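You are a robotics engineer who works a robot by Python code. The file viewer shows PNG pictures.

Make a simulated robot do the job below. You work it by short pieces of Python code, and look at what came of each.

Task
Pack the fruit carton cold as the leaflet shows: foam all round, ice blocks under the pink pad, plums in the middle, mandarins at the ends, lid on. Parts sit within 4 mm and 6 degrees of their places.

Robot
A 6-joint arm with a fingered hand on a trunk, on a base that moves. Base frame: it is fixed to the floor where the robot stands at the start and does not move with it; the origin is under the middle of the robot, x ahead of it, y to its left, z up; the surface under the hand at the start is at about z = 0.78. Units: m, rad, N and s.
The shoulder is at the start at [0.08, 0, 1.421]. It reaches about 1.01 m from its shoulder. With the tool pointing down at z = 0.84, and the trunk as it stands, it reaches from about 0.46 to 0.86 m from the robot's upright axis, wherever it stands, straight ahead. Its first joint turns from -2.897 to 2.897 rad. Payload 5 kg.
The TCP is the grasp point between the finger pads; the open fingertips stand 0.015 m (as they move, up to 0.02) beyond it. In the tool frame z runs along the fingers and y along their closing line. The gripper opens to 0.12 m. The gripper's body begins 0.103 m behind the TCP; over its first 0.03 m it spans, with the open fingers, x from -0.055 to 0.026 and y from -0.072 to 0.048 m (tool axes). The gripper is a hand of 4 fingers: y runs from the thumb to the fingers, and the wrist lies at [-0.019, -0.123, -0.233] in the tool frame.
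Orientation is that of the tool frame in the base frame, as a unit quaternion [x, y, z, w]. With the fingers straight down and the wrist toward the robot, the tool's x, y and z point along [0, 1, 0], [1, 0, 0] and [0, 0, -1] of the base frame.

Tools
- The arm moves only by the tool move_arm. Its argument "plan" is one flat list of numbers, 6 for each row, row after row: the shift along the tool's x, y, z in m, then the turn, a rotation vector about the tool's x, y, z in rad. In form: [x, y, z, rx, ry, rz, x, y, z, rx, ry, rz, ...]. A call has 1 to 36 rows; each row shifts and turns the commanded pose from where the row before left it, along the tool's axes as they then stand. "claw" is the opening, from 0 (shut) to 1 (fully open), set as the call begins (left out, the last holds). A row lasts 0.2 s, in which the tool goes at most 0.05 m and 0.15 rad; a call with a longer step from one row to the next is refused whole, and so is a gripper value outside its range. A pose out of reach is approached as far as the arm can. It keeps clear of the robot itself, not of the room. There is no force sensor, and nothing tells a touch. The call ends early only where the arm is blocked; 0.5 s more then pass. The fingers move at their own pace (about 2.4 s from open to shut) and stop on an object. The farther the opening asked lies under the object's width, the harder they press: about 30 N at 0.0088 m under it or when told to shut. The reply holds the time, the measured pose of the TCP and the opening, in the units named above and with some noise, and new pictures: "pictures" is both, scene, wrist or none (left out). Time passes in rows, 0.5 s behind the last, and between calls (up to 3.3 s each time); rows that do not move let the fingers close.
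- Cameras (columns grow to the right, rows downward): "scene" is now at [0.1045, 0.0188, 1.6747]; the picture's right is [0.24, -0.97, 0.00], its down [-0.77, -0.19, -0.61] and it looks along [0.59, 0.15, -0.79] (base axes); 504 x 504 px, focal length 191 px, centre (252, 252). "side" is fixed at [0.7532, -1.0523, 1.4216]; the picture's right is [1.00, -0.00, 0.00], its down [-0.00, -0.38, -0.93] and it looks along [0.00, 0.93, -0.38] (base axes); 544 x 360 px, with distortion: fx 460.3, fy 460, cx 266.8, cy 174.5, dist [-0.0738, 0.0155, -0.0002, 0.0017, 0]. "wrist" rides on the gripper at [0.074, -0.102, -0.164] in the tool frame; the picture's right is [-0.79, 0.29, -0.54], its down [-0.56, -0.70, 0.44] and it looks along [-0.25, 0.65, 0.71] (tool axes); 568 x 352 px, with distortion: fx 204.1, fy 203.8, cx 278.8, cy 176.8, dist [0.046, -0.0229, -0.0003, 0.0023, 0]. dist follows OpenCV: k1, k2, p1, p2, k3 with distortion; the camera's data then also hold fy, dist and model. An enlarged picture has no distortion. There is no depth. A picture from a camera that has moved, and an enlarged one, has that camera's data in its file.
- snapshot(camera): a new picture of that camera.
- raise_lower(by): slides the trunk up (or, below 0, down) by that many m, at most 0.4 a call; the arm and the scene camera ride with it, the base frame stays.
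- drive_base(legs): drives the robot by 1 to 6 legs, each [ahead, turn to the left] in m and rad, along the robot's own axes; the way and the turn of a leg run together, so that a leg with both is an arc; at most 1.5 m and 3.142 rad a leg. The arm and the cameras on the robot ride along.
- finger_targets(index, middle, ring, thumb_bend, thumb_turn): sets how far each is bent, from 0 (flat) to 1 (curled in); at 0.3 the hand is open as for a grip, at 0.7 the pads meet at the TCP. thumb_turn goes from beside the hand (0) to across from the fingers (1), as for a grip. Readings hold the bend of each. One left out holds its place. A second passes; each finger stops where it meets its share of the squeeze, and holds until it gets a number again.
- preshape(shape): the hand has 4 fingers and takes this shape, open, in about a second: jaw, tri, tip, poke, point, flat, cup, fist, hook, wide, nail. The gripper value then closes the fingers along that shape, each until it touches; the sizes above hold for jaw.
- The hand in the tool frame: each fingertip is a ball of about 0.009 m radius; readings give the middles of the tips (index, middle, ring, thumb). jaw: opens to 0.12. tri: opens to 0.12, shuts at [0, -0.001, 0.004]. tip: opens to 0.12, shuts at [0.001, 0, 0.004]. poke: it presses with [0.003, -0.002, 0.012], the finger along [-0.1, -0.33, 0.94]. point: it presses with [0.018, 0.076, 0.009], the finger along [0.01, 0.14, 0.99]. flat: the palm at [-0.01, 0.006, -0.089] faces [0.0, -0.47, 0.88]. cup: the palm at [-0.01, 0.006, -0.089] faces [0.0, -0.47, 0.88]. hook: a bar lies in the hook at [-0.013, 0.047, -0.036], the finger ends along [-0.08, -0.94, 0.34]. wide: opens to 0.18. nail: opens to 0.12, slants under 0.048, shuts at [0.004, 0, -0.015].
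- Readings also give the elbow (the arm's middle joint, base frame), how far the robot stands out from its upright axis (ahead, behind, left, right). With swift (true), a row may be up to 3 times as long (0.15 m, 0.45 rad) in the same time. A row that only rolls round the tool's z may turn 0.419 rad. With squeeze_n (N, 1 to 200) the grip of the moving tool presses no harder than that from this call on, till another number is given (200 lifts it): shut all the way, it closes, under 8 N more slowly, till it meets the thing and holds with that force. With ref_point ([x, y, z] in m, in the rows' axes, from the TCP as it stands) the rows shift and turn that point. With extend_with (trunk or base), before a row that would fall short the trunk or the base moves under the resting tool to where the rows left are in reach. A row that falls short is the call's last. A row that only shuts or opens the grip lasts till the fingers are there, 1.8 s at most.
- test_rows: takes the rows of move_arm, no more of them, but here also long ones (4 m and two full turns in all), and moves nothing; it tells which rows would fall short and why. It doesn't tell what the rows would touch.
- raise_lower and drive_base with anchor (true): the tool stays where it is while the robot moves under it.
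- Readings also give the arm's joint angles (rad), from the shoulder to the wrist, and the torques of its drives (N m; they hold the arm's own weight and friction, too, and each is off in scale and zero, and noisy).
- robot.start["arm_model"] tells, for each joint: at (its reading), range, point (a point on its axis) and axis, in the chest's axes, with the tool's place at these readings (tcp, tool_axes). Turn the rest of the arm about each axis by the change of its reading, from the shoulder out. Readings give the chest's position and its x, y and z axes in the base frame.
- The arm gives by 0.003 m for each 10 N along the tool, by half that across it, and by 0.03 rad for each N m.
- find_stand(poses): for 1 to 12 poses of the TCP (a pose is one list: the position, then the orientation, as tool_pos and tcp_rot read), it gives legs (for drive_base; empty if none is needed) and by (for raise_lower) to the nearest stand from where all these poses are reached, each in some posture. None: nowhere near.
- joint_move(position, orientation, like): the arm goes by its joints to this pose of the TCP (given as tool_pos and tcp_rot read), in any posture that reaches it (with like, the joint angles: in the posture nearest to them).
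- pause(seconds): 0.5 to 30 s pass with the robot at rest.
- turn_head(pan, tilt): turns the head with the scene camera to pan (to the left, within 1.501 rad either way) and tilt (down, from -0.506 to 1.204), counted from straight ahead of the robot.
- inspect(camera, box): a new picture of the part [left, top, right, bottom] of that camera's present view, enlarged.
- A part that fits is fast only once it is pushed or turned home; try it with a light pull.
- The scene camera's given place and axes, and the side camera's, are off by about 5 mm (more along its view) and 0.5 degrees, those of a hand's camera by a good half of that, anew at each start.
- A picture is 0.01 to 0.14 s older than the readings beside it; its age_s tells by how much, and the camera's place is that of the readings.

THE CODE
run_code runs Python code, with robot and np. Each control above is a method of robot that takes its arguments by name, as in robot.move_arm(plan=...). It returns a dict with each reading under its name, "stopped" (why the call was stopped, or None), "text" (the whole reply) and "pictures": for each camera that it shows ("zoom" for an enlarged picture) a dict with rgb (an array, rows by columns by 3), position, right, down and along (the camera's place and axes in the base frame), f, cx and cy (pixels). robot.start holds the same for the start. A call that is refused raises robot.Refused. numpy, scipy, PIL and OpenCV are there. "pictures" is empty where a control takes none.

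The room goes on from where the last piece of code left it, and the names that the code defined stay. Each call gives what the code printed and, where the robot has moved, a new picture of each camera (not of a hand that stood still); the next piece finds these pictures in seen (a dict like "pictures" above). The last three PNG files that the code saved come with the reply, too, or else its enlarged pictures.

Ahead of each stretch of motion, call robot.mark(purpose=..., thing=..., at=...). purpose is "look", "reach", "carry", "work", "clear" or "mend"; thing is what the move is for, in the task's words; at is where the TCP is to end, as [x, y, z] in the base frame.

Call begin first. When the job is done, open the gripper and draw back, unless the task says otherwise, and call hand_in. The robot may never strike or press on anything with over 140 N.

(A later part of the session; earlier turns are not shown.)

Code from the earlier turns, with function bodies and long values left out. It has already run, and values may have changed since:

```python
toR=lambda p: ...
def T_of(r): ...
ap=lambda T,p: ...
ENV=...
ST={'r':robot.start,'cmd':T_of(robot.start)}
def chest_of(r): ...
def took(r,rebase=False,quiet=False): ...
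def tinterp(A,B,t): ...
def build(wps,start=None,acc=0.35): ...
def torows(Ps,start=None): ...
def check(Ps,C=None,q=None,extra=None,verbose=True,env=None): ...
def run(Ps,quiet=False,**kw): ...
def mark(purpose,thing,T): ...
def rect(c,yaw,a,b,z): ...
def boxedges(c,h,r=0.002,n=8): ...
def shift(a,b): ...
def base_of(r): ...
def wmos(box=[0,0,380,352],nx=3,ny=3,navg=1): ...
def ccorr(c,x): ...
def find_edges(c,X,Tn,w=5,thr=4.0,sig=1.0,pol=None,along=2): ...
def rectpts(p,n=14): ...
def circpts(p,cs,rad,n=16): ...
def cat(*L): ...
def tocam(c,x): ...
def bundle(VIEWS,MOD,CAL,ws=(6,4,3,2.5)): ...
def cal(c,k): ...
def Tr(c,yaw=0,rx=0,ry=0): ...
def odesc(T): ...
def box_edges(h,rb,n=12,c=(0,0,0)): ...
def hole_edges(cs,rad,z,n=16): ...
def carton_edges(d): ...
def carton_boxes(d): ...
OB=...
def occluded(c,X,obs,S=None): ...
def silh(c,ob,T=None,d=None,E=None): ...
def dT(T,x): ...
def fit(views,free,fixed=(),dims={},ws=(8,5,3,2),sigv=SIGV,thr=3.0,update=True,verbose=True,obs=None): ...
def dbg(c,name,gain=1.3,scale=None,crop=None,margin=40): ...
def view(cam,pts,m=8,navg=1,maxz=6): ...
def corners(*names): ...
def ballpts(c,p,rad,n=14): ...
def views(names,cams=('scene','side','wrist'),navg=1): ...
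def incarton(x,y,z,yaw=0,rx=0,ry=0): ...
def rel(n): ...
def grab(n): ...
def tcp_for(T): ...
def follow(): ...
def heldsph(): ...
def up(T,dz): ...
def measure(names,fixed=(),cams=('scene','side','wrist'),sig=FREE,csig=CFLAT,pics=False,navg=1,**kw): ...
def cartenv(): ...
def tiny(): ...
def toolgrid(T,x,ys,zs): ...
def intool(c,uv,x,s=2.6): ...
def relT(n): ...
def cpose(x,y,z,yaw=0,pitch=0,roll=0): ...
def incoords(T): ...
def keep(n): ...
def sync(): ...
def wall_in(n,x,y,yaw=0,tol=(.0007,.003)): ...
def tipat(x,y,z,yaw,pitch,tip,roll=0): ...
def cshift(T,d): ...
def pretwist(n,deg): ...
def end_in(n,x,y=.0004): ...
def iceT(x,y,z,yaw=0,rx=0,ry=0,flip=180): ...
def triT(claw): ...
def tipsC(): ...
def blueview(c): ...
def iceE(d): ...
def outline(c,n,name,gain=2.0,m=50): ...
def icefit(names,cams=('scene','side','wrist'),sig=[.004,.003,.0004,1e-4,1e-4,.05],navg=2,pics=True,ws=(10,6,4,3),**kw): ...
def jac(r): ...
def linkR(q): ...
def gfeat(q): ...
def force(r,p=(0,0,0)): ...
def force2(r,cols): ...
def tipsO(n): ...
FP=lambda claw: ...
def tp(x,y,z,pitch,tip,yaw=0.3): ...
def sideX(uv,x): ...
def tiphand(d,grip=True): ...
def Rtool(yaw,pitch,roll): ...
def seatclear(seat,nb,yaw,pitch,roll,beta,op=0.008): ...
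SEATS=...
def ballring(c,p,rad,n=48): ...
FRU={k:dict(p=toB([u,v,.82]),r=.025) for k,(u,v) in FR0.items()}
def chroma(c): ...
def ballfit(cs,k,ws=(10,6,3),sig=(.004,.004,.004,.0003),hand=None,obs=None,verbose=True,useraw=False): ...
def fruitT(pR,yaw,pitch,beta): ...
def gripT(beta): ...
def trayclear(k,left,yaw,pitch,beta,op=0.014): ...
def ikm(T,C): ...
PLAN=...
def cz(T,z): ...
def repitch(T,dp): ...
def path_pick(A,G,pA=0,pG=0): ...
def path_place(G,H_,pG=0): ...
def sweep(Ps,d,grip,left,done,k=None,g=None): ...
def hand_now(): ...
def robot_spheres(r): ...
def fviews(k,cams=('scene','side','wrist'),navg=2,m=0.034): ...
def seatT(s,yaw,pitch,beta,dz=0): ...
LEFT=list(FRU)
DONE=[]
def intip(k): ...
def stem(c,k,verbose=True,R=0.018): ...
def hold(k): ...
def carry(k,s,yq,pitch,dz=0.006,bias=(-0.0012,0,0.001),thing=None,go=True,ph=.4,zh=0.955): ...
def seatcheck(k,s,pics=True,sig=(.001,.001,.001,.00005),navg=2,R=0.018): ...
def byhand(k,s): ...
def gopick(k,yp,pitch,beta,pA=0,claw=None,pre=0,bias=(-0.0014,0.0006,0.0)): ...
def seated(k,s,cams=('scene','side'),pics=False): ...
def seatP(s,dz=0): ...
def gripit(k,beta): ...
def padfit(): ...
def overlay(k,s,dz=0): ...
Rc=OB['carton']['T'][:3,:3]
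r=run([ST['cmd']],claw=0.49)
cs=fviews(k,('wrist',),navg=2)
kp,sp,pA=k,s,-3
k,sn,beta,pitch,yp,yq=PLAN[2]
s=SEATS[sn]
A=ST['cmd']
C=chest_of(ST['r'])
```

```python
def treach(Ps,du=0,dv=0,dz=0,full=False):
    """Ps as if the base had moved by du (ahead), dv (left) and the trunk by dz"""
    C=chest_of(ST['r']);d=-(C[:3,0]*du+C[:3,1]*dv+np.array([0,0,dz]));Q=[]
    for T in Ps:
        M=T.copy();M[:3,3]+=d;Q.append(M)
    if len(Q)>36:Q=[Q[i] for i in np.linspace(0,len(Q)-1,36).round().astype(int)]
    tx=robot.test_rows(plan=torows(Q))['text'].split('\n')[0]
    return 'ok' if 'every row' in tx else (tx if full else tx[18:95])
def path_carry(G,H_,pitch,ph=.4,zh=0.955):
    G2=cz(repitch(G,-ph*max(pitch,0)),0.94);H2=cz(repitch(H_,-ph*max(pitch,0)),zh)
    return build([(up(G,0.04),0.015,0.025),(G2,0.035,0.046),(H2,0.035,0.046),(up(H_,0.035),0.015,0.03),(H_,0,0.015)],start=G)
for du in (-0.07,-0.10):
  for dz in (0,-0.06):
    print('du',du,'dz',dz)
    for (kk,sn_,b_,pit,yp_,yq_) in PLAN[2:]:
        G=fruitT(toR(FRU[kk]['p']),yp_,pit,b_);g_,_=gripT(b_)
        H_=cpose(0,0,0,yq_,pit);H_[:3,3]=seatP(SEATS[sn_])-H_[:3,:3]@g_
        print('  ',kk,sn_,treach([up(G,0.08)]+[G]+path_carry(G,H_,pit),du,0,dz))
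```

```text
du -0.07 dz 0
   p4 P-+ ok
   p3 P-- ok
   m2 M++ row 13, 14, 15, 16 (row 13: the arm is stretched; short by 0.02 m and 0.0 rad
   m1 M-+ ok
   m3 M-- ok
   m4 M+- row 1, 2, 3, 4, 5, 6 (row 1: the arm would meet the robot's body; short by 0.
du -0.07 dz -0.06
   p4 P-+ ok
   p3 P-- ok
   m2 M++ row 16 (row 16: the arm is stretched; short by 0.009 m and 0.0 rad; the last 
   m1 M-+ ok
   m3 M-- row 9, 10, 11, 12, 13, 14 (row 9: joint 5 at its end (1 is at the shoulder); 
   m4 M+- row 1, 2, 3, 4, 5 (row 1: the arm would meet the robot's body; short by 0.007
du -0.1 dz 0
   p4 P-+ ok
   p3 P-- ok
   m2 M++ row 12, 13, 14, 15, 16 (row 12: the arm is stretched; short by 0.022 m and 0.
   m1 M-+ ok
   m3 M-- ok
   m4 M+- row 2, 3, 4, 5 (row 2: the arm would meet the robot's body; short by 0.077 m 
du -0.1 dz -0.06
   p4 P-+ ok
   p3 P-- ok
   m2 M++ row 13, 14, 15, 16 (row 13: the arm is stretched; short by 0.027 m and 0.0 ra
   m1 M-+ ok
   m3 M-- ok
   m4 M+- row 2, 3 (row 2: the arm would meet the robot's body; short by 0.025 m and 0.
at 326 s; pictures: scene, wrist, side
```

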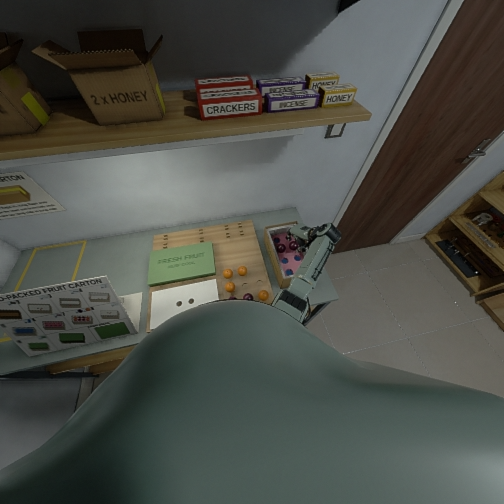

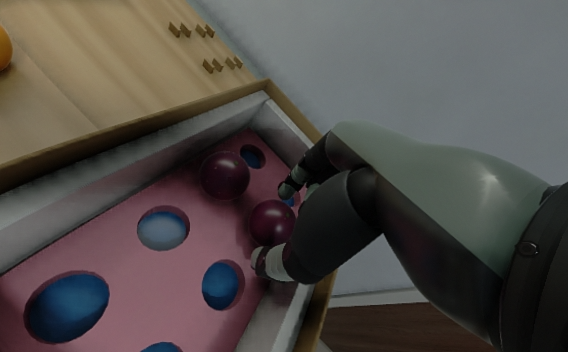

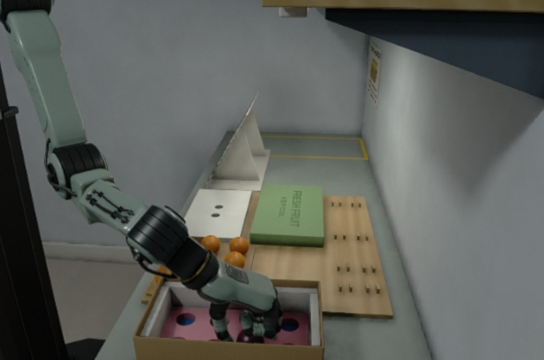

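```python
def tplan(e,du,dz,ph=.4,zh=0.955):
    kk,sn_,b_,pit,yp_,yq_=e
    G=fruitT(toR(FRU[kk]['p']),yp_,pit,b_);g_,_=gripT(b_)
    H_=cpose(0,0,0,yq_,pit);H_[:3,3]=seatP(SEATS[sn_])-H_[:3,:3]@g_
    return treach([cz(repitch(G,-.4*max(pit,0)),0.925),up(G,0.04),G]+path_carry(G,H_,pit,ph,zh),du,0,dz)
for du in (-0.045,-0.06):
    print('du',du)
    for e in [PLAN[2],PLAN[3],('p3','P--',10,-8,-10,-33),('p3','P--',10,-8,10,-33),('m4','M-+',12,15,-42,-45),('m4','M-+',12,15,-20,-45),('m4','M--',12,15,25,45),('m3','M--',12,15,25,45),('m3','M-+',12,15,-25,-45)]:
        print('  ',e,tplan(e,du,0))
    for dz in (-0.06,-0.12):
        for e in [('m2','M++',12,-15,42,44),('m1','M+-',12,-15,-20,-47)]:
            print('  ',dz,e,tplan(e,du,dz))
```

```text
du -0.045
   ('p4', 'P-+', 10, -8, 30, 30) ok
   ('p3', 'P--', 10, -8, -38, -33) row 1, 2, 3, 4, 5, 6, 7 (row 1: the arm would meet the robot's body; short by
   ('p3', 'P--', 10, -8, -10, -33) row 1, 2, 3, 4, 5, 6, 7, 8 (row 1: the arm would meet the robot's body; short
   ('p3', 'P--', 10, -8, 10, -33) row 1, 2, 3, 4, 5, 6, 7, 8 (row 1: the arm would meet the robot's body; short
   ('m4', 'M-+', 12, 15, -42, -45) ok
   ('m4', 'M-+', 12, 15, -20, -45) ok
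   ('m4', 'M--', 12, 15, 25, 45) ok
   ('m3', 'M--', 12, 15, 25, 45) ok
   ('m3', 'M-+', 12, 15, -25, -45) ok
   -0.06 ('m2', 'M++', 12, -15, 42, 44) ok
   -0.06 ('m1', 'M+-', 12, -15, -20, -47) ok
   -0.12 ('m2', 'M++', 12, -15, 42, 44) ok
   -0.12 ('m1', 'M+-', 12, -15, -20, -47) ok
du -0.06
   ('p4', 'P-+', 10, -8, 30, 30) ok
   ('p3', 'P--', 10, -8, -38, -33) row 2, 3, 4, 5 (row 2: the arm would meet the robot's body; short by 0.012 m 
   ('p3', 'P--', 10, -8, -10, -33) row 1, 2, 3, 4, 5, 6, 7 (row 1: the arm would meet the robot's body; short by
   ('p3', 'P--', 10, -8, 10, -33) row 1, 2, 3, 4, 5, 6, 7 (row 1: the arm would meet the robot's body; short by
   ('m4', 'M-+', 12, 15, -42, -45) ok
   ('m4', 'M-+', 12, 15, -20, -45) ok
   ('m4', 'M--', 12, 15, 25, 45) ok
   ('m3', 'M--', 12, 15, 25, 45) ok
   ('m3', 'M-+', 12, 15, -25, -45) ok
   -0.06 ('m2', 'M++', 12, -15, 42, 44) ok
   -0.06 ('m1', 'M+-', 12, -15, -20, -47) ok
   -0.12 ('m2', 'M++', 12, -15, 42, 44) ok
   -0.12 ('m1', 'M+-', 12, -15, -20, -47) ok
at 326 s; pictures: scene, wrist, side
```

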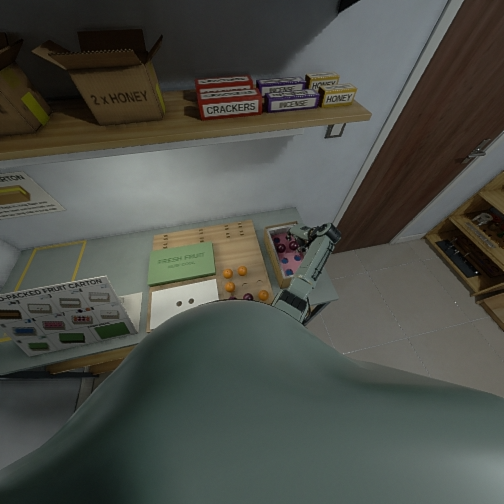

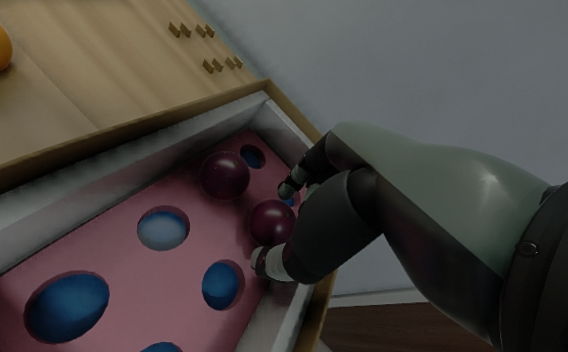

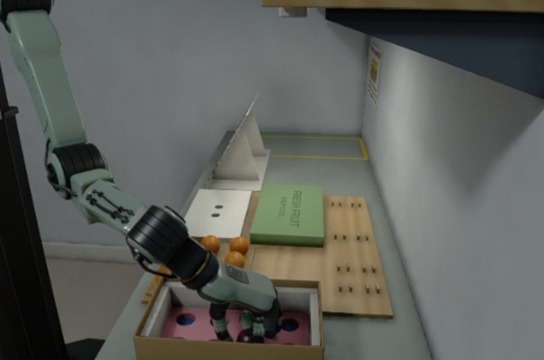

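```python
for du in (-0.075,-0.085):
    print('du',du)
    for e in [PLAN[2],PLAN[3],('p3','P--',10,-5,-38,-33),('m4','M--',12,15,25,45),('m3','M-+',12,15,-25,-45)]:
        print('  ',e,tplan(e,du,0))
    for dz in (-0.10,-0.15,-0.2):
        for e in [('m2','M++',12,-15,42,44),('m1','M+-',12,-15,-20,-47)]:
            print('  ',dz,e,tplan(e,du,dz))
```

```text
du -0.075
   ('p4', 'P-+', 10, -8, 30, 30) ok
   ('p3', 'P--', 10, -8, -38, -33) ok
   ('p3', 'P--', 10, -5, -38, -33) ok
   ('m4', 'M--', 12, 15, 25, 45) ok
   ('m3', 'M-+', 12, 15, -25, -45) ok
   -0.1 ('m2', 'M++', 12, -15, 42, 44) ok
   -0.1 ('m1', 'M+-', 12, -15, -20, -47) ok
   -0.15 ('m2', 'M++', 12, -15, 42, 44) ok
   -0.15 ('m1', 'M+-', 12, -15, -20, -47) ok
   -0.2 ('m2', 'M++', 12, -15, 42, 44) ok
   -0.2 ('m1', 'M+-', 12, -15, -20, -47) ok
du -0.085
   ('p4', 'P-+', 10, -8, 30, 30) ok
   ('p3', 'P--', 10, -8, -38, -33) ok
   ('p3', 'P--', 10, -5, -38, -33) ok
   ('m4', 'M--', 12, 15, 25, 45) ok
   ('m3', 'M-+', 12, 15, -25, -45) ok
   -0.1 ('m2', 'M++', 12, -15, 42, 44) ok
   -0.1 ('m1', 'M+-', 12, -15, -20, -47) ok
   -0.15 ('m2', 'M++', 12, -15, 42, 44) ok
   -0.15 ('m1', 'M+-', 12, -15, -20, -47) ok
   -0.2 ('m2', 'M++', 12, -15, 42, 44) ok
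   -0.2 ('m1', 'M+-', 12, -15, -20, -47) ok
at 326 s; pictures: scene, wrist, side
```

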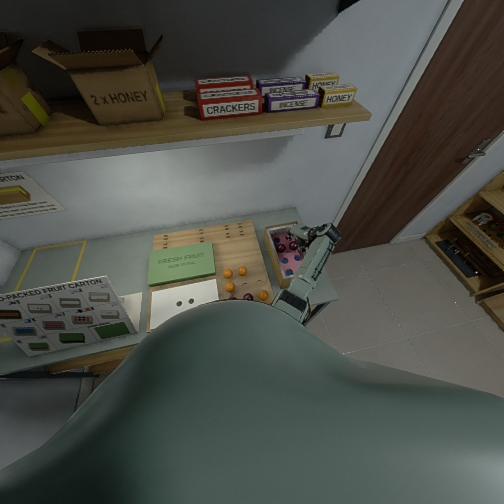

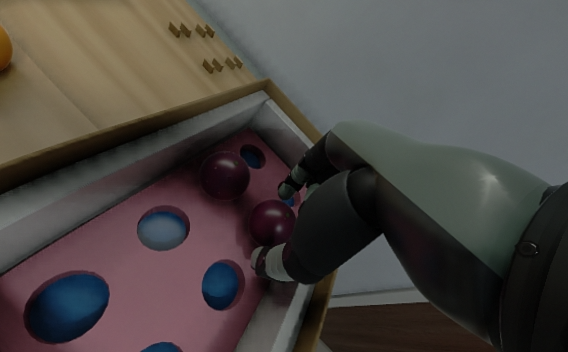

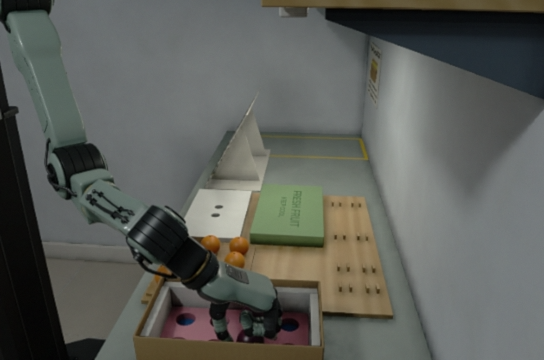

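```python
PLAN[4:]=[('m4','M--',12,15,25,45),('m3','M-+',12,15,-25,-45),('m2','M++',12,-15,42,44),('m1','M+-',12,-15,-20,-47)]
k,sn,beta,pitch,yp,yq=PLAN[2];s=SEATS[sn]
G=fruitT(toR(FRU[k]['p']),yp,pitch,beta);A=ST['cmd'];C=chest_of(ST['r'])
G2=cz(G,0.915);G2[:3,3]+=C[:3,0]*0.082
Ps=build([(up(A,0.03),0.01,0.025),(cz(A,0.94),0.035,0.046),(cz(tinterp(A,G2,.7),0.94),0.04,0.046),(G2,0,0.046)])
check(Ps,env={'table':ENV['table']});sw=sweep([A]+Ps,0.0775,False,LEFT,DONE[:-1],k);print(sw)
tx=robot.test_rows(plan=torows(Ps))['text'].split('\n')[0];print(tx)
if 'every row' in tx and min(sw.values())>3:
    mark('reach','plum',G)
    r=run(Ps)
    r=robot.drive_base(legs=[[-0.082,0]]);took(r,True);print(r['stopped'],chest_of(r).round(4))
    seated(kp,sp);padfit()
    cs=fviews(k,('scene','wrist'));p0=FRU[k]['p'].copy();ballfit(cs,k,sig=(.002,.002,.0004,.00005),ws=(8,5,2.5),useraw=True);print((FRU[k]['p']-p0)*1000)
    dbg(cs[1],'a.png',1.8,margin=60)
```

```text
rows=12 ikerr=0.0000 elbow=[1.21,2.15] wrist=-1.66 j7=[-1.08,-0.87] sh=-0.11 {}
{'wall': 11.0}
every row is in reach
t=329.0 stop=None uvz=[ 0.6284 -0.07    0.9156] yaw=29.84 pitch=-7.94 roll=-0.46 err=[0.3 1.5 0.6] w=0.0586 q=[0.504, -0.119, 0.0, 2.161, 0.649, -1.567, -0.878] trunk=1.419
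t=330.2 stop=None uvz=[ 0.548  -0.0706  0.9138] yaw=29.76 pitch=-7.76 roll=-0.17 err=[0. 0. 0.] w=0.0586 q=[0.506, -0.117, 0.0, 2.159, 0.651, -1.567, -0.88] trunk=1.4176
None [[ 0.9941  0.1081  0.0025  0.0726]
 [-0.1081  0.9941 -0.0003 -0.014 ]
 [-0.0025  0.      1.      1.4176]
 [ 0.      0.      0.      1.    ]]
   seated p1 - seat [-0.3 -0.6  0.9] [45, 26]
   stem p1 S tilt x,y deg [ 1.8 -0.4] contrast 0.61 area mm2 10.4
   stem p1 D tilt x,y deg [ 2.9 -3.1] contrast 0.5 area mm2 15.5
   carton c=[ 0.7306 -0.3213  0.7794] yaw=1.27 rx=0.00 ry=0.00 pad xyz(mm)=[-0.9 -1.3 44.4] yaw=0.01 rx=-0.04 ry=0.06
p4 room [ 0.5457 -0.071   0.8202] carton [-179.3  254.4   40.8] r 24.59 sd [0.2 0.1 0.4 0. ] [(27, 0.13), (42, 0.2)]
[-0.3491 -0.3163 -0.0851]
at 330 s; pictures: scene, wrist, side, a.png
```

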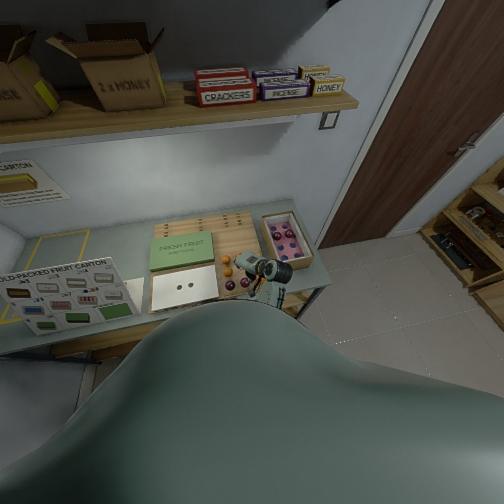

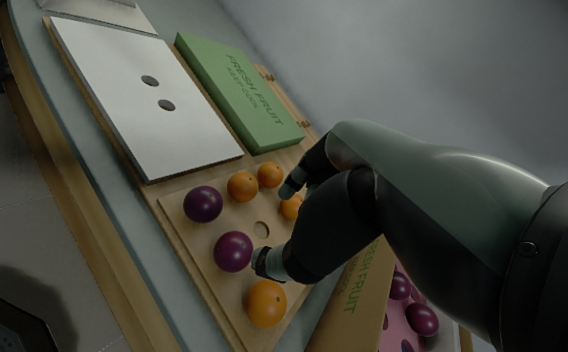

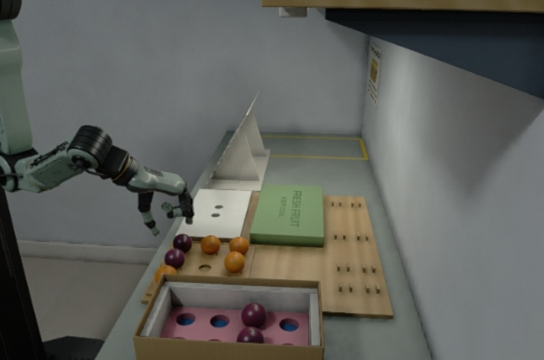

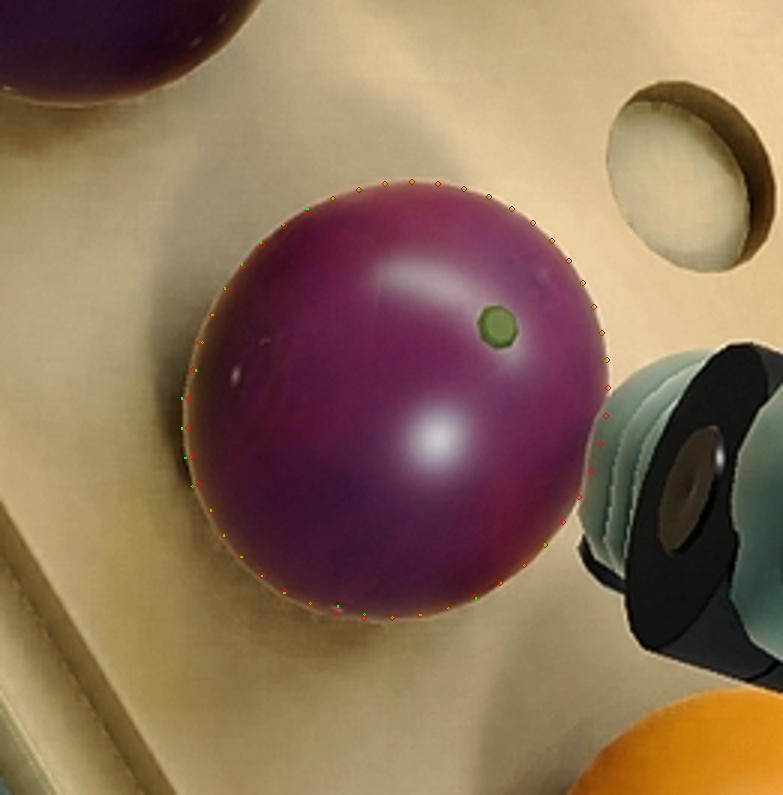

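```python
G=fruitT(toR(FRU[k]['p']),yp,pitch,beta);A=ST['cmd']
Ps=build([(up(G,0.035),0.015,0.035),(G,0,0.015)])
sw=sweep([A]+Ps,0.0775,False,LEFT,DONE,k);print(sw);tx=robot.test_rows(plan=torows(Ps))['text'].split('\n')[0];print(tx)
if 'every row' in tx:
    mark('reach','plum',G);r=run(Ps)
    cs=fviews(k,('wrist',));p0=FRU[k]['p'].copy();ballfit(cs,k,sig=(.0008,.0008,.0004,.00005),ws=(6,4,2.5),useraw=True,verbose=False)
    print('   fruit in tips',intip(k),'moved',((FRU[k]['p']-p0)*1000).round(1),len(cs[0]['dbg'][1]),'want z',33*np.sin(np.radians(beta)));dbg(cs[0],'a.png',1.8,margin=60)
```

```text
{'tray': 27.7}
every row is in reach
t=331.5 stop=None uvz=[ 0.5426 -0.0697  0.8316] yaw=29.84 pitch=-7.88 roll=-0.37 err=[-3.2  1.2  1.1] w=0.0586 q=[0.511, -0.171, 0.0, 1.957, 0.668, -1.37, -1.04] trunk=1.4185
   fruit in tips [-1.2  0.1  7.5] moved [-0.8  1.6 -0.1] 31 want z 5.730389863008701
at 331 s; pictures: scene, wrist, side, a.png
```

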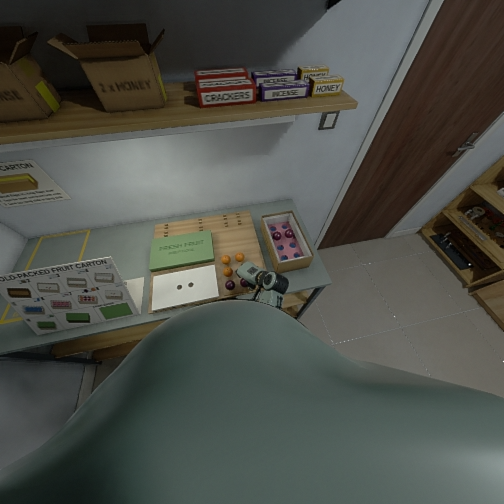

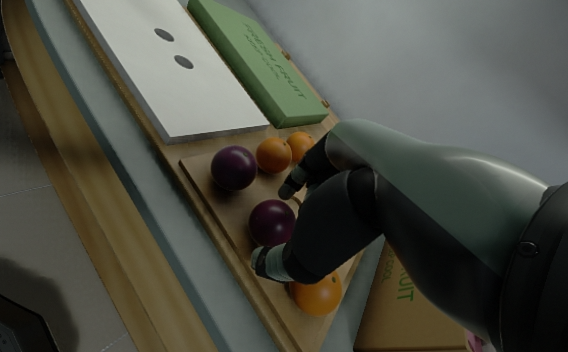

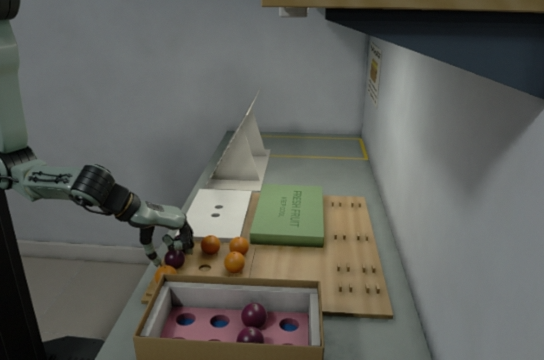

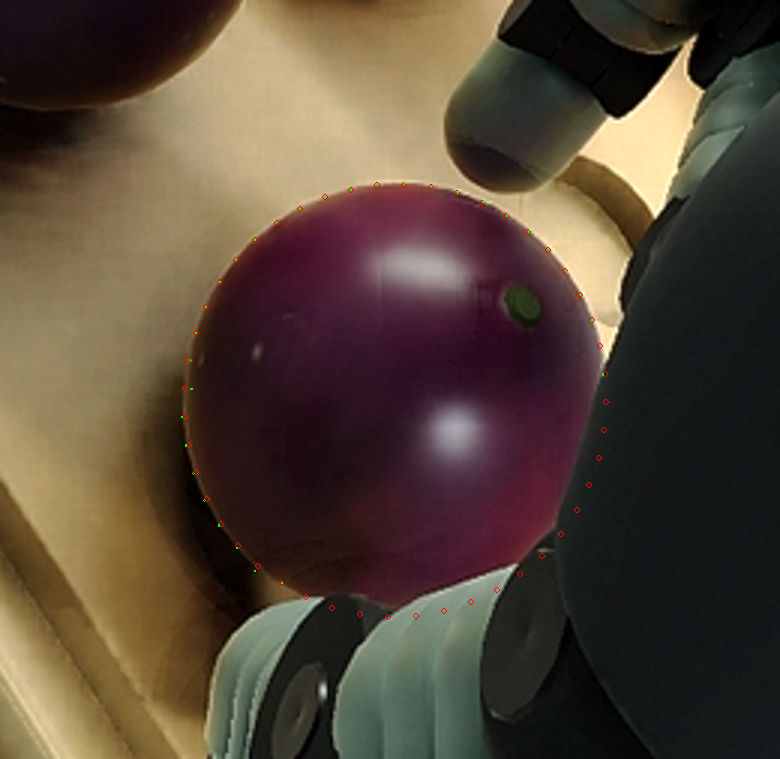

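```python
beta=8
ok=gripit(k,beta);print(ok)
if ok:
    ok=carry(k,s,yq,pitch);print(ok)
    if ok:
        cs=fviews(k,('wrist','scene'),navg=2);ballfit(cs,k,sig=(.0015,.0015,.0015,.00005),ws=(8,5,3),useraw=True);stem(cs[0],k)
        print(intip(k),byhand(k,s),(Rc.T@(FRU[k]['p']-seatP(s))*1000).round(1),ST['r']['gripper_width']);dbg(cs[0],'a.png',1.8,margin=60);dbg(cs[1],'b.png',1.8,margin=60)
```

```text
centred [-1.1 -0.   4.9]
t=333.2 stop=None uvz=[ 0.5437 -0.0704  0.8293] yaw=29.94 pitch=-7.95 roll=-0.47 err=[-3.   1.2  1.3] w=0.0413 q=[0.51, -0.169, 0.0, 1.95, 0.668, -1.363, -1.042] trunk=1.4184
   held [-0.6  0.1  4.9] [-0.0001, 0.029, 0.0051] [0.0001, -0.0328, 0.0034]
   stem p4 W tilt x,y deg [-1.2  0.9] contrast 0.51 area mm2 10.2
True
rows=14 ikerr=0.0000 elbow=[1.19,2.16] wrist=-1.69 j7=[-1.28,-0.86] sh=-0.16 {}
{'wall': 10.2, 'tray': 21.4, 'seat': 10.7}
every row is in reach
t=336.5 stop=None uvz=[ 0.6944 -0.2882  0.8641] yaw=31.15 pitch=-8.14 roll=-0.02 err=[-2.4  0.6  2.6] w=0.0406 q=[0.716, 0.482, 0.0, 1.206, 0.75, -1.445, -1.278] trunk=1.4185
True
p4 room [ 0.6948 -0.2884  0.8537] carton [-35.1  33.7  74.3] r 24.59 sd [0.4 0.2 0.5 0. ] [(31, 0.41), (33, 0.5)]
   stem p4 W tilt x,y deg [-2.   0.2] contrast 0.43 area mm2 10.0
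[-0.3  0.1  6.1] [-1.1  0.7  7.6] [-1.2  1.   6.4] 0.0406
at 337 s; pictures: scene, wrist, side, a.png, b.png
```

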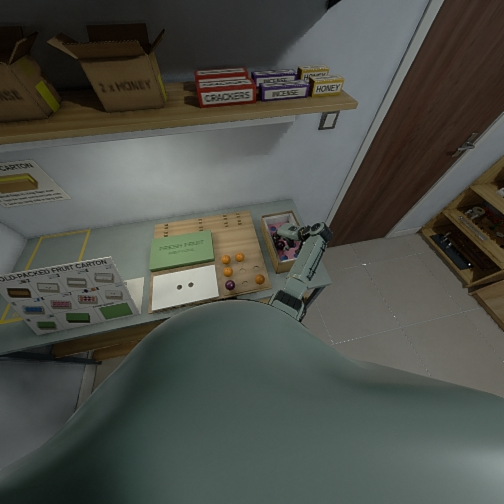

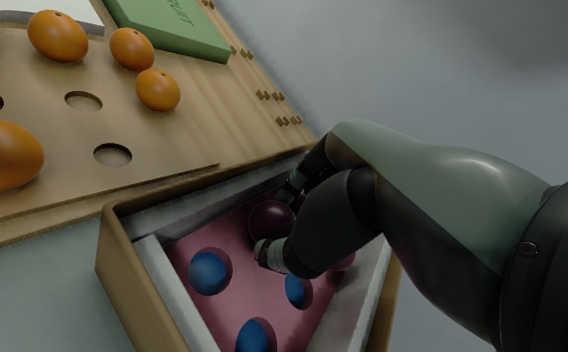

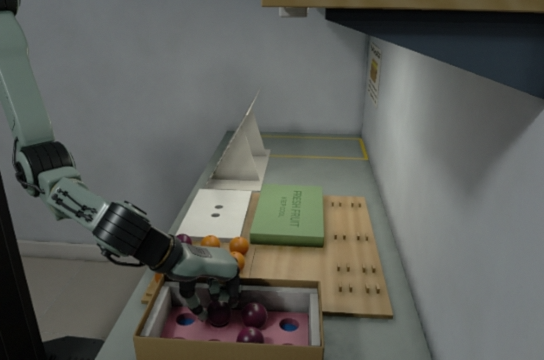

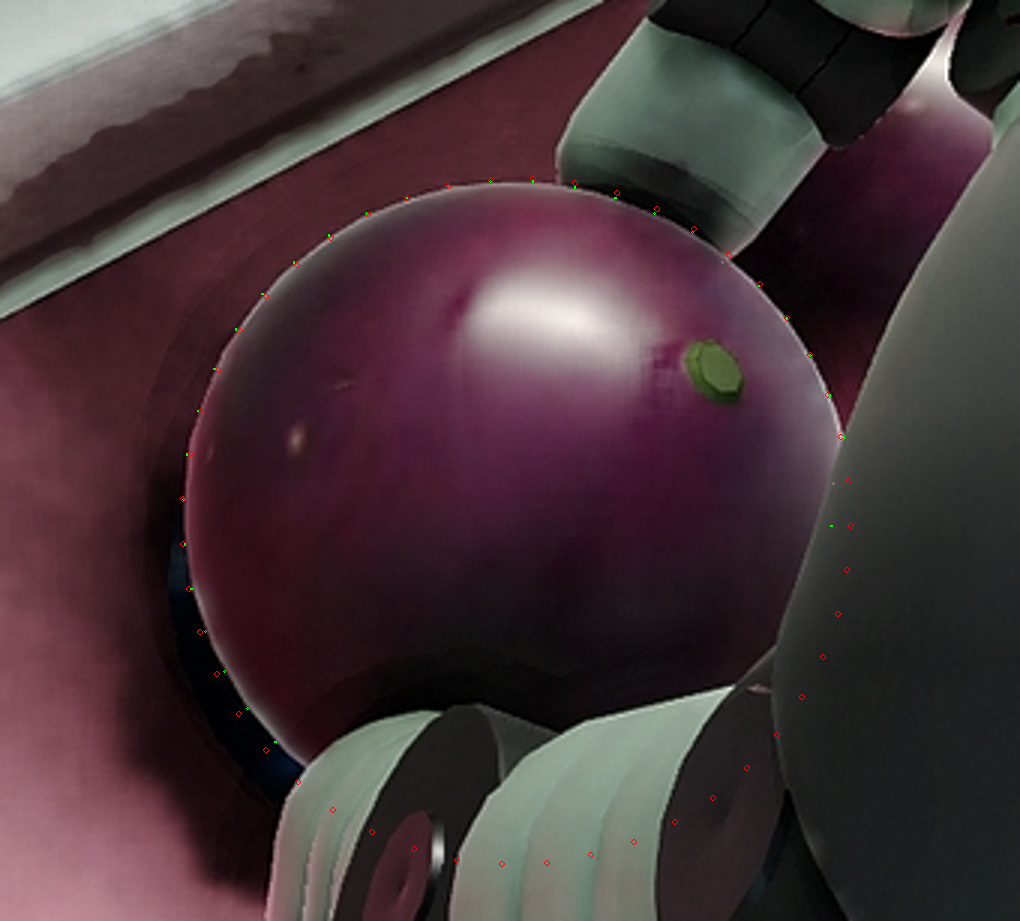

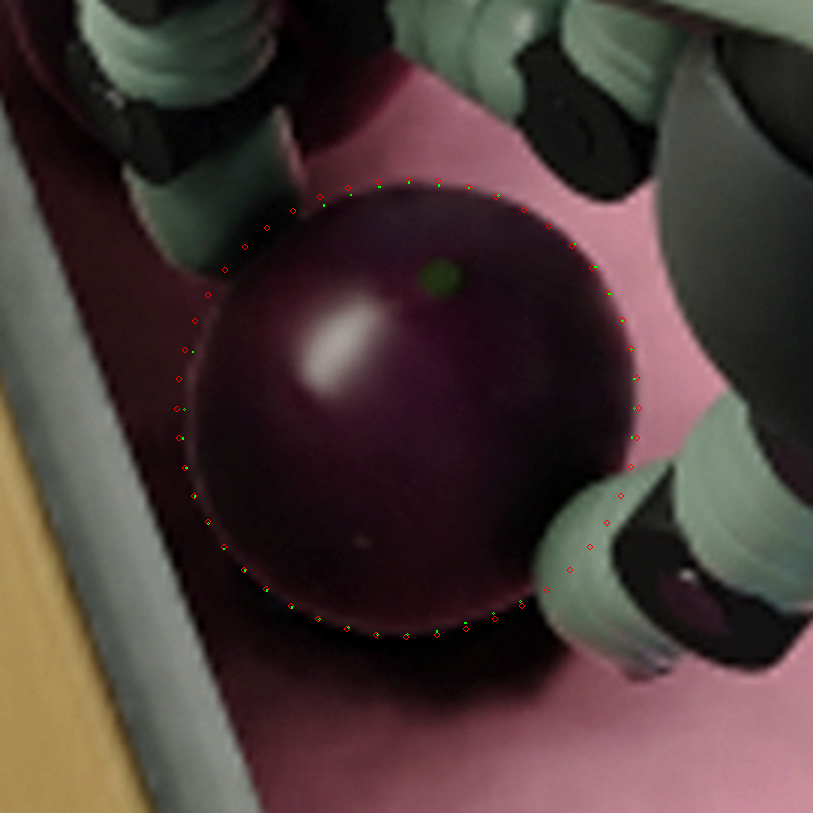

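```python
def setdown(k,s,dz=0.0007,claw=0.49,thing=None):
    hold(k);Rc=OB['carton']['T'][:3,:3];thing=thing or('plum' if k[0]=='p' else 'mandarin')
    e=FRU[k]['p']-seatP(s,dz);T=ST['cmd'].copy();T[:3,3]-=e
    mark('carry',thing,T);r=run([T],quiet=True);FRU[k]['p']=ap(T_of(r),ST['g'])
    cs=fviews(k,('wrist',),navg=2);ballfit(cs,k,sig=(.001,.001,.0007,.00005),ws=(6,4,2.5),useraw=True,verbose=False)
    e=(Rc.T@(FRU[k]['p']-seatP(s))*1000).round(1);print('   down: hand',byhand(k,s),'seen',e,'F',force(r)[0])
    if np.hypot(*e[:2])>2.6 or e[2]>3:return False
    mark('clear',thing,ST['cmd']);r=run([ST['cmd']],claw=claw,quiet=True)
    FRU[k]['p']=seatP(s);LEFT.remove(k);DONE.append(s)
    cs=fviews(k,('wrist',),navg=2);ballfit(cs,k,sig=(.001,.001,.0007,.00005),ws=(6,4,2.5),useraw=True,verbose=False);stem(cs[0],k)
    print('   let go',r['gripper_width'],(Rc.T@(FRU[k]['p']-seatP(s))*1000).round(1));return r['gripper_width']>0.053
if setdown(k,s):
    kp,sp,pA=k,s,pitch
    k,sn,beta,pitch,yp,yq=PLAN[3];s=SEATS[sn];beta=8
    ok=gopick(k,yp,pitch,beta,pA,bias=(-0.0025,0.0008,0.001));print(ok)
    if ok:
        seated(kp,sp);padfit();dbg(ST['cw'],'a.png',1.8,margin=60)
```

```text
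down: hand [1.  0.5 0.8] seen [ 2.  -0.8  0.8] F [-0.5 -0.2 -0.6]
   stem p4 W tilt x,y deg [-1.3 -1.3] contrast 0.48 area mm2 11.0
   let go 0.0589 [1.6 0.  1.4]
rows=16 ikerr=0.0000 elbow=[1.20,2.27] wrist=-1.57 j7=[-1.27,1.00] sh=-0.25 {}
{'wall': 7.9, 'tray': 12.8, 'seat': 4.3}
every row is in reach
t=342.5 stop=None uvz=[0.546  0.0012 0.8297] yaw=-37.88 pitch=-8.26 roll=0.32 err=[-2.9  1.1  1.3] w=0.0587 q=[-0.335, -0.253, 0.0, 2.019, -0.658, -1.319, 1.009] trunk=1.4185
   fruit in tips [-0.5 -2.9  4.9] moved [-1.6  1.6 -0.6] 32
True
   seated p4 - seat [ 0.5 -0.3  0.1] [47, 43]
   stem p4 S tilt x,y deg [-1.6  0.1] contrast 0.59 area mm2 13.7
   stem p4 D tilt x,y deg [-1.8 -0.4] contrast 0.42 area mm2 9.6
   carton c=[ 0.7305 -0.3214  0.7794] yaw=1.32 rx=0.00 ry=0.00 pad xyz(mm)=[-0.8 -1.2 44.4] yaw=-0.03 rx=-0.04 ry=0.06
at 343 s; pictures: scene, wrist, side, a.png
```

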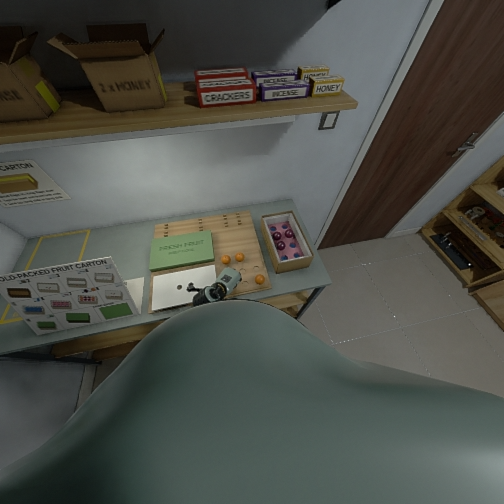

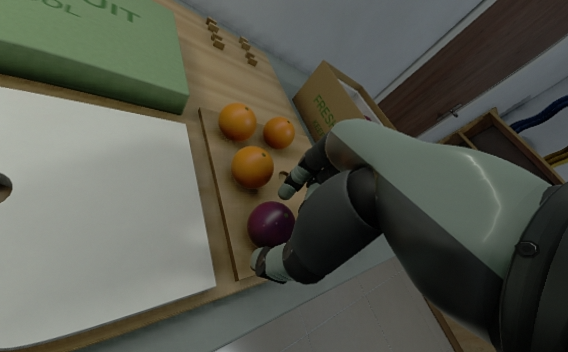

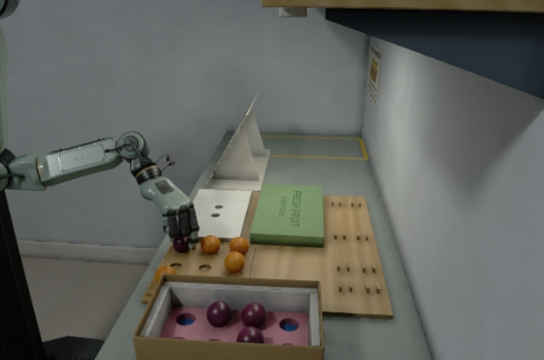

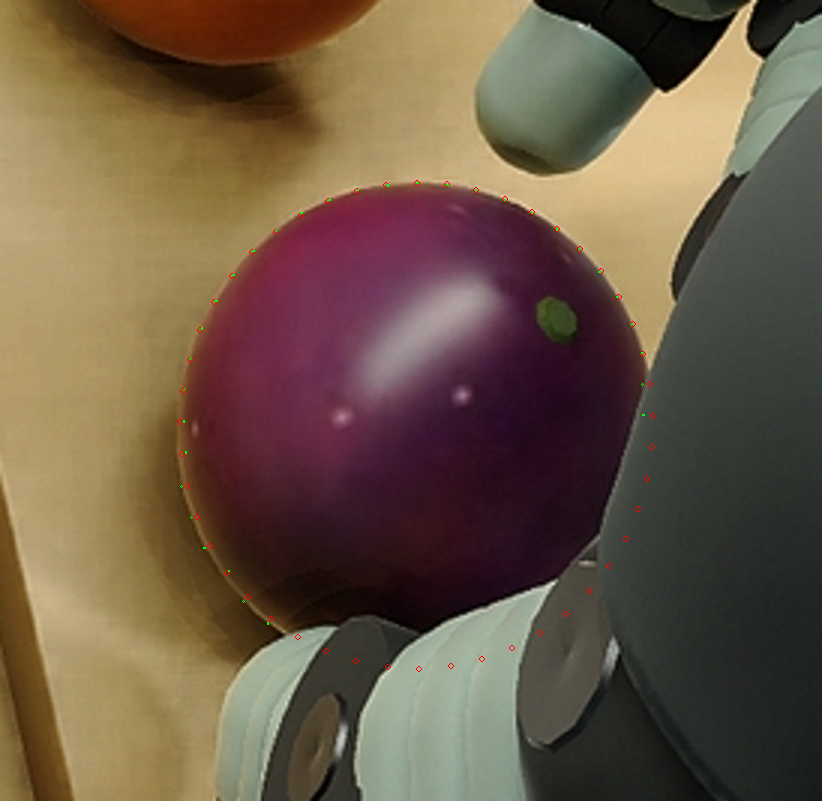

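```python
def hoverfit(k,s):
    cs=fviews(k,('wrist','scene'),navg=2);ballfit(cs,k,sig=(.0015,.0015,.0015,.00005),ws=(8,5,3),useraw=True,verbose=False);stem(cs[0],k)
    print('   tips',intip(k),'hand',byhand(k,s),'seen',(Rc.T@(FRU[k]['p']-seatP(s))*1000).round(1),ST['r']['gripper_width'],[len(c['dbg'][1]) for c in cs]);dbg(cs[0],'a.png',1.8,margin=60);dbg(cs[1],'b.png',1.8,margin=60)
ok=gripit(k,beta);print(ok)
if ok:
    ok=carry(k,s,yq,pitch,dz=0.005,bias=(-0.002,0.0005,0.002));print(ok)
    if ok:hoverfit(k,s)
```

```text
centred [-0.9 -0.4  5.3]
t=344.4 stop=None uvz=[0.5453 0.002  0.8298] yaw=-37.88 pitch=-8.26 roll=0.32 err=[-1.5  0.8  2. ] w=0.0415 q=[-0.342, -0.257, 0.0, 2.021, -0.66, -1.323, 1.014] trunk=1.4184
   held [-0.6 -0.6  4.7] [0.0001, 0.0306, 0.0058] [0.0, -0.0314, 0.0042]
   stem p3 W tilt x,y deg [0.7 0.1] contrast 0.55 area mm2 10.7
True
rows=17 ikerr=0.0000 elbow=[1.49,2.28] wrist=-1.57 j7=[-0.07,0.99] sh=-0.25 {}
{'wall': 7.0, 'tray': 16.9, 'seat': 10.7}
every row is in reach
t=348.2 stop=None uvz=[ 0.6967 -0.3564  0.8632] yaw=-31.78 pitch=-8.31 roll=-0.01 err=[-2.3  0.5  3.1] w=0.0416 q=[0.6, 0.286, 0.0, 1.508, 0.045, -1.002, -0.065] trunk=1.4185
True
   stem p3 W tilt x,y deg [ 0.8 -0.3] contrast 0.46 area mm2 10.5
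   tips [-0.8  0.6  6.3] hand [-0.3 -0.   6.1] seen [-0.1 -0.8  5.8] 0.0416 [31, 0]
Traceback (most recent call last):
  File "code159", line 7, in <module>
    if ok:hoverfit(k,s)
          ~~~~~~~~^^^^^
  File "code159", line 3, in hoverfit
    print('   tips',intip(k),'hand',byhand(k,s),'seen',(Rc.T@(FRU[k]['p']-seatP(s))*1000).round(1),ST['r']['gripper_width'],[len(c['dbg'][1]) for c in cs]);dbg(cs[0],'a.png',1.8,margin=60);dbg(cs[1],'b.png',1.8,margin=60)
                                                                                                                                                                                             ~~~^^^^^^^^^^^^^^^^^^^^^^^^^^^^^
  File "code31", line 104, in dbg
    if crop is None: crop=[max(0,b[:,0].min()-margin),max(0,b[:,1].min()-margin),min(W,b[:,0].max()+margin),min(H,b[:,1].max()+margin)]
                                 ~~~~~~~~~~^^
ValueError: zero-size array to reduction operation minimum which has no identity
at 348 s; pictures: scene, wrist, side, a.png
```

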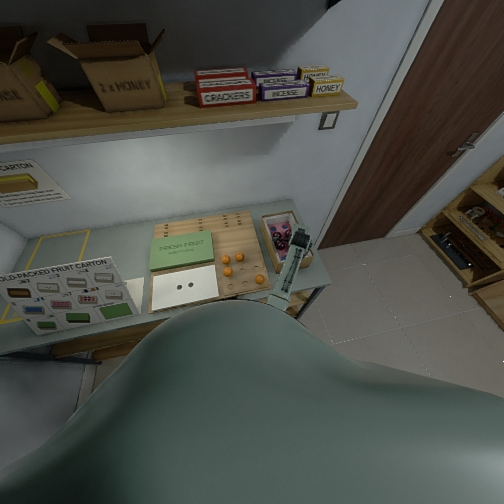

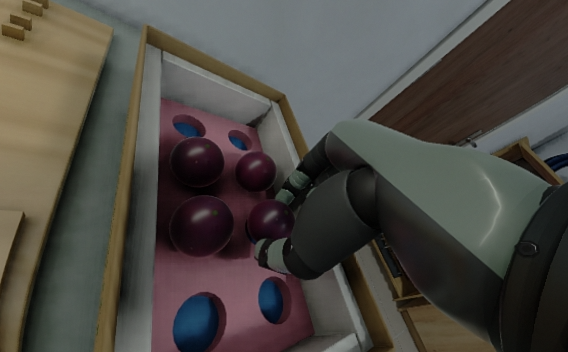

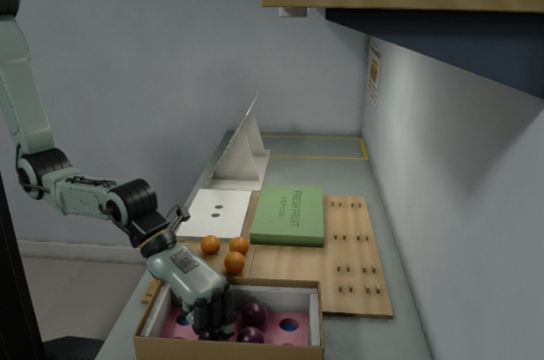

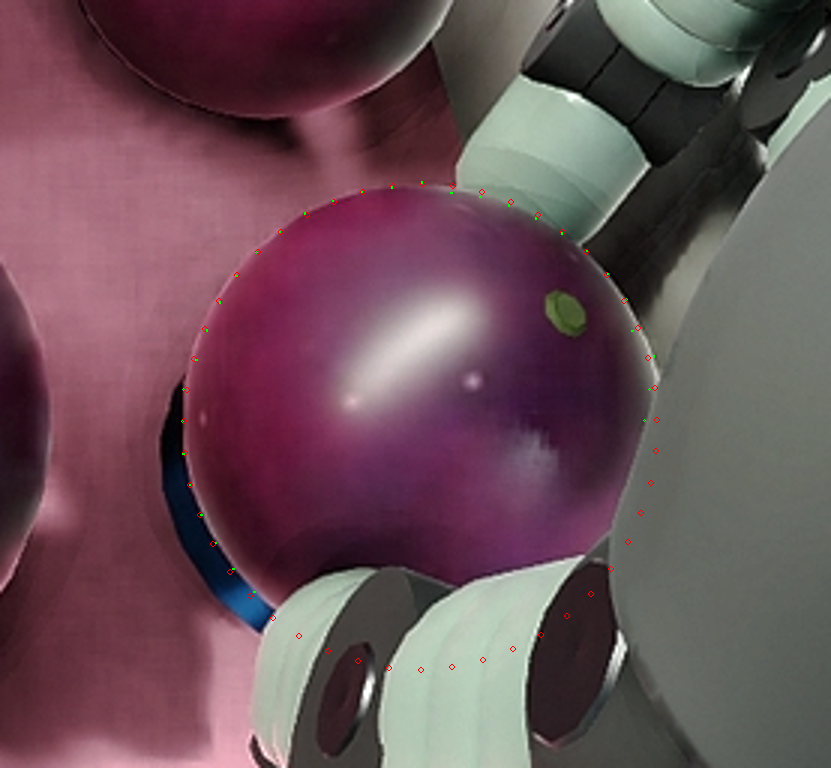

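```python
def hoverfit(k,s):
    cs=fviews(k,('wrist','scene'),navg=2);ballfit(cs,k,sig=(.0015,.0015,.0015,.00005),ws=(8,5,3),useraw=True,verbose=False);stem(cs[0],k)
    print('   tips',intip(k),'hand',byhand(k,s),'seen',(Rc.T@(FRU[k]['p']-seatP(s))*1000).round(1),ST['r']['gripper_width'],[len(c['dbg'][1]) for c in cs])
    for c,n in zip(cs,'ab'):
        if len(c['dbg'][1]):dbg(c,n+'.png',1.8,margin=60)
if setdown(k,s):
    kp,sp,pA=k,s,pitch
    k,sn,beta,pitch,yp,yq=PLAN[4];s=SEATS[sn];beta=11
    ok=gopick(k,yp,pitch,beta,pA,bias=(-0.001,0.0003,0.001));print(ok)
    if ok:
        seated(kp,sp);padfit();dbg(ST['cw'],'a.png',1.8,margin=60)
```

```text
down: hand [-0.7 -0.6  0.1] seen [ 0.9 -0.4  0.2] F [-1.4  0.5  0.9]
   stem p3 W tilt x,y deg [ 2.4 -3. ] contrast 0.44 area mm2 10.8
   let go 0.0584 [ 2.  -0.8  0.8]
rows=15 ikerr=0.0000 elbow=[1.50,2.04] wrist=-1.81 j7=[-0.84,-0.06] sh=0.06 {}
{'wall': 5.7, 'seat': 6.1}
every row is in reach
t=353.6 stop=None uvz=[ 0.5488 -0.1396  0.8316] yaw=25.11 pitch=15.04 roll=-0.22 err=[-2.3  1.7  2.4] w=0.0589 q=[0.447, 0.052, 0.0, 1.85, 0.295, -1.649, -0.836] trunk=1.4185
   fruit in tips [-0.9 -0.9  8.2] moved [-0.9  0.7  0. ] 32
True
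   seated p3 - seat [ 0.1 -0.7  1. ] [46, 24]
   stem p3 S tilt x,y deg [ 1.3 -0.2] contrast 0.55 area mm2 11.5
   stem p3 D tilt x,y deg [ 3.4 -3.6] contrast 0.46 area mm2 13.3
   carton c=[ 0.7306 -0.3213  0.7794] yaw=1.23 rx=0.00 ry=0.00 pad xyz(mm)=[-0.9 -1.3 44.4] yaw=0.02 rx=-0.04 ry=0.06
at 354 s; pictures: scene, wrist, side, a.png
```

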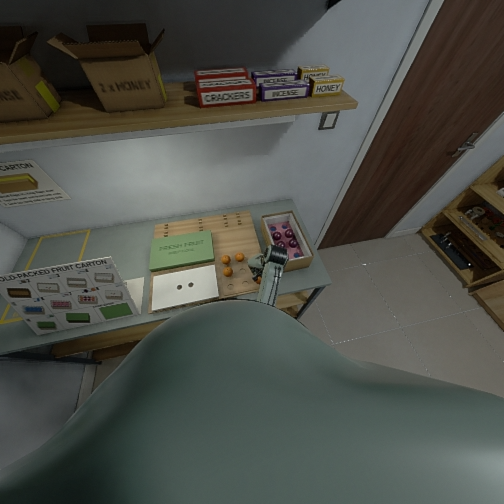

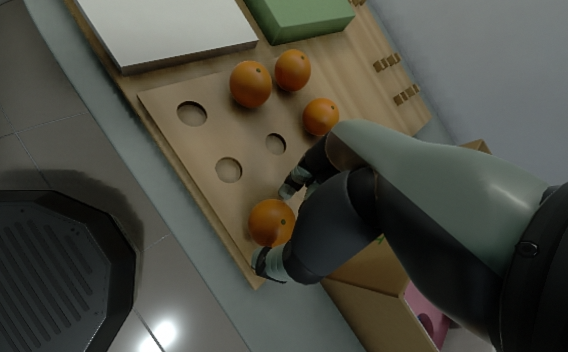

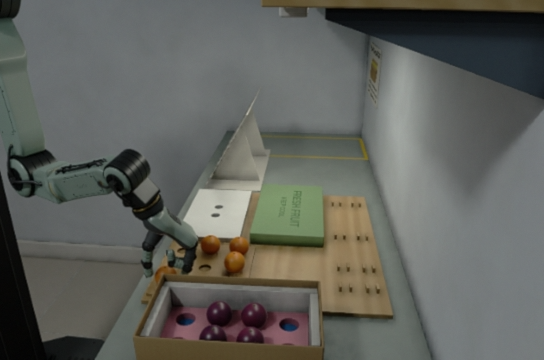

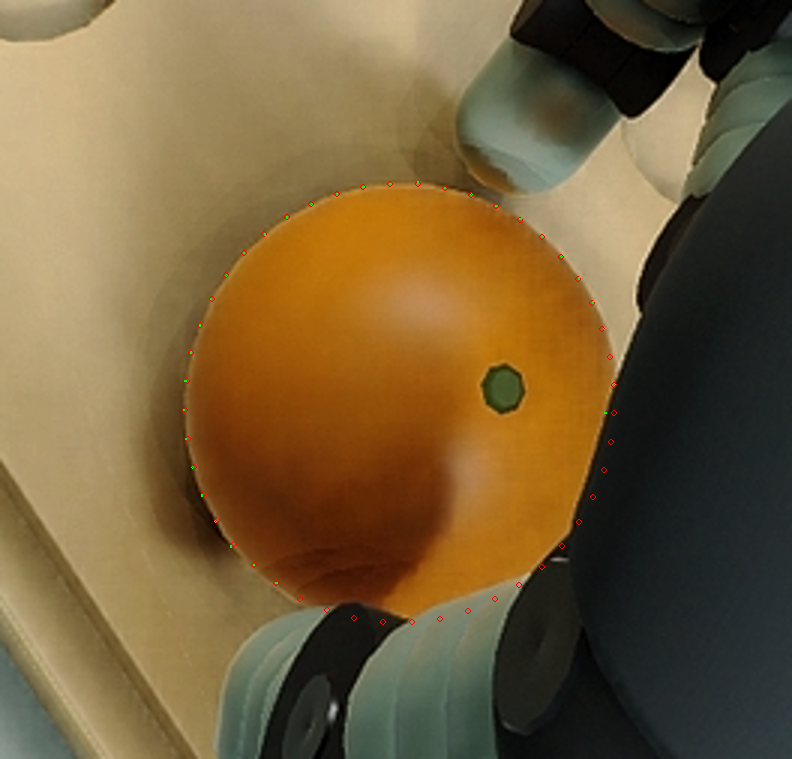

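```python
ok=gripit(k,12);print(ok)
if ok:
    ok=carry(k,s,yq,pitch,dz=0.006,bias=(-0.002,0.0005,0.002));print(ok)
    if ok:hoverfit(k,s);print(force(ST['r'])[0])
```

```text
t=354.9 stop=None uvz=[ 0.5489 -0.1397  0.8318] yaw=25.10 pitch=14.98 roll=-0.31 err=[-2.3  1.6  2.6] w=0.0423 q=[0.447, 0.051, 0.0, 1.852, 0.295, -1.649, -0.836] trunk=1.4184
   held [-1.1 -1.1  8.4] [0.0005, 0.0299, 0.0053] [0.0003, -0.0325, 0.0028]
   stem m4 W tilt x,y deg [-0.1  0. ] contrast 0.37 area mm2 11.3
True
rows=13 ikerr=0.0000 elbow=[1.09,2.05] wrist=-1.93 j7=[-1.48,-0.79] sh=0.06 {}
{'wall': 4.5, 'seat': 14.2}
every row is in reach
t=358.0 stop=None uvz=[ 0.6354 -0.3549  0.8652] yaw=46.31 pitch=14.93 roll=-0.27 err=[-1.1  0.4  2.2] w=0.0417 q=[0.71, 0.614, 0.0, 1.11, 0.389, -1.695, -1.477] trunk=1.4185
True
   stem m4 W tilt x,y deg [-0.3  0.3] contrast 0.43 area mm2 10.1
   tips [-0.6 -0.   8.2] hand [ 0.9 -0.2  6.2] seen [1.7 0.4 6.6] 0.0417 [31, 11]
[ 1.3  0.1 -1.3]
at 358 s; pictures: scene, wrist, side, a.png, b.png
```

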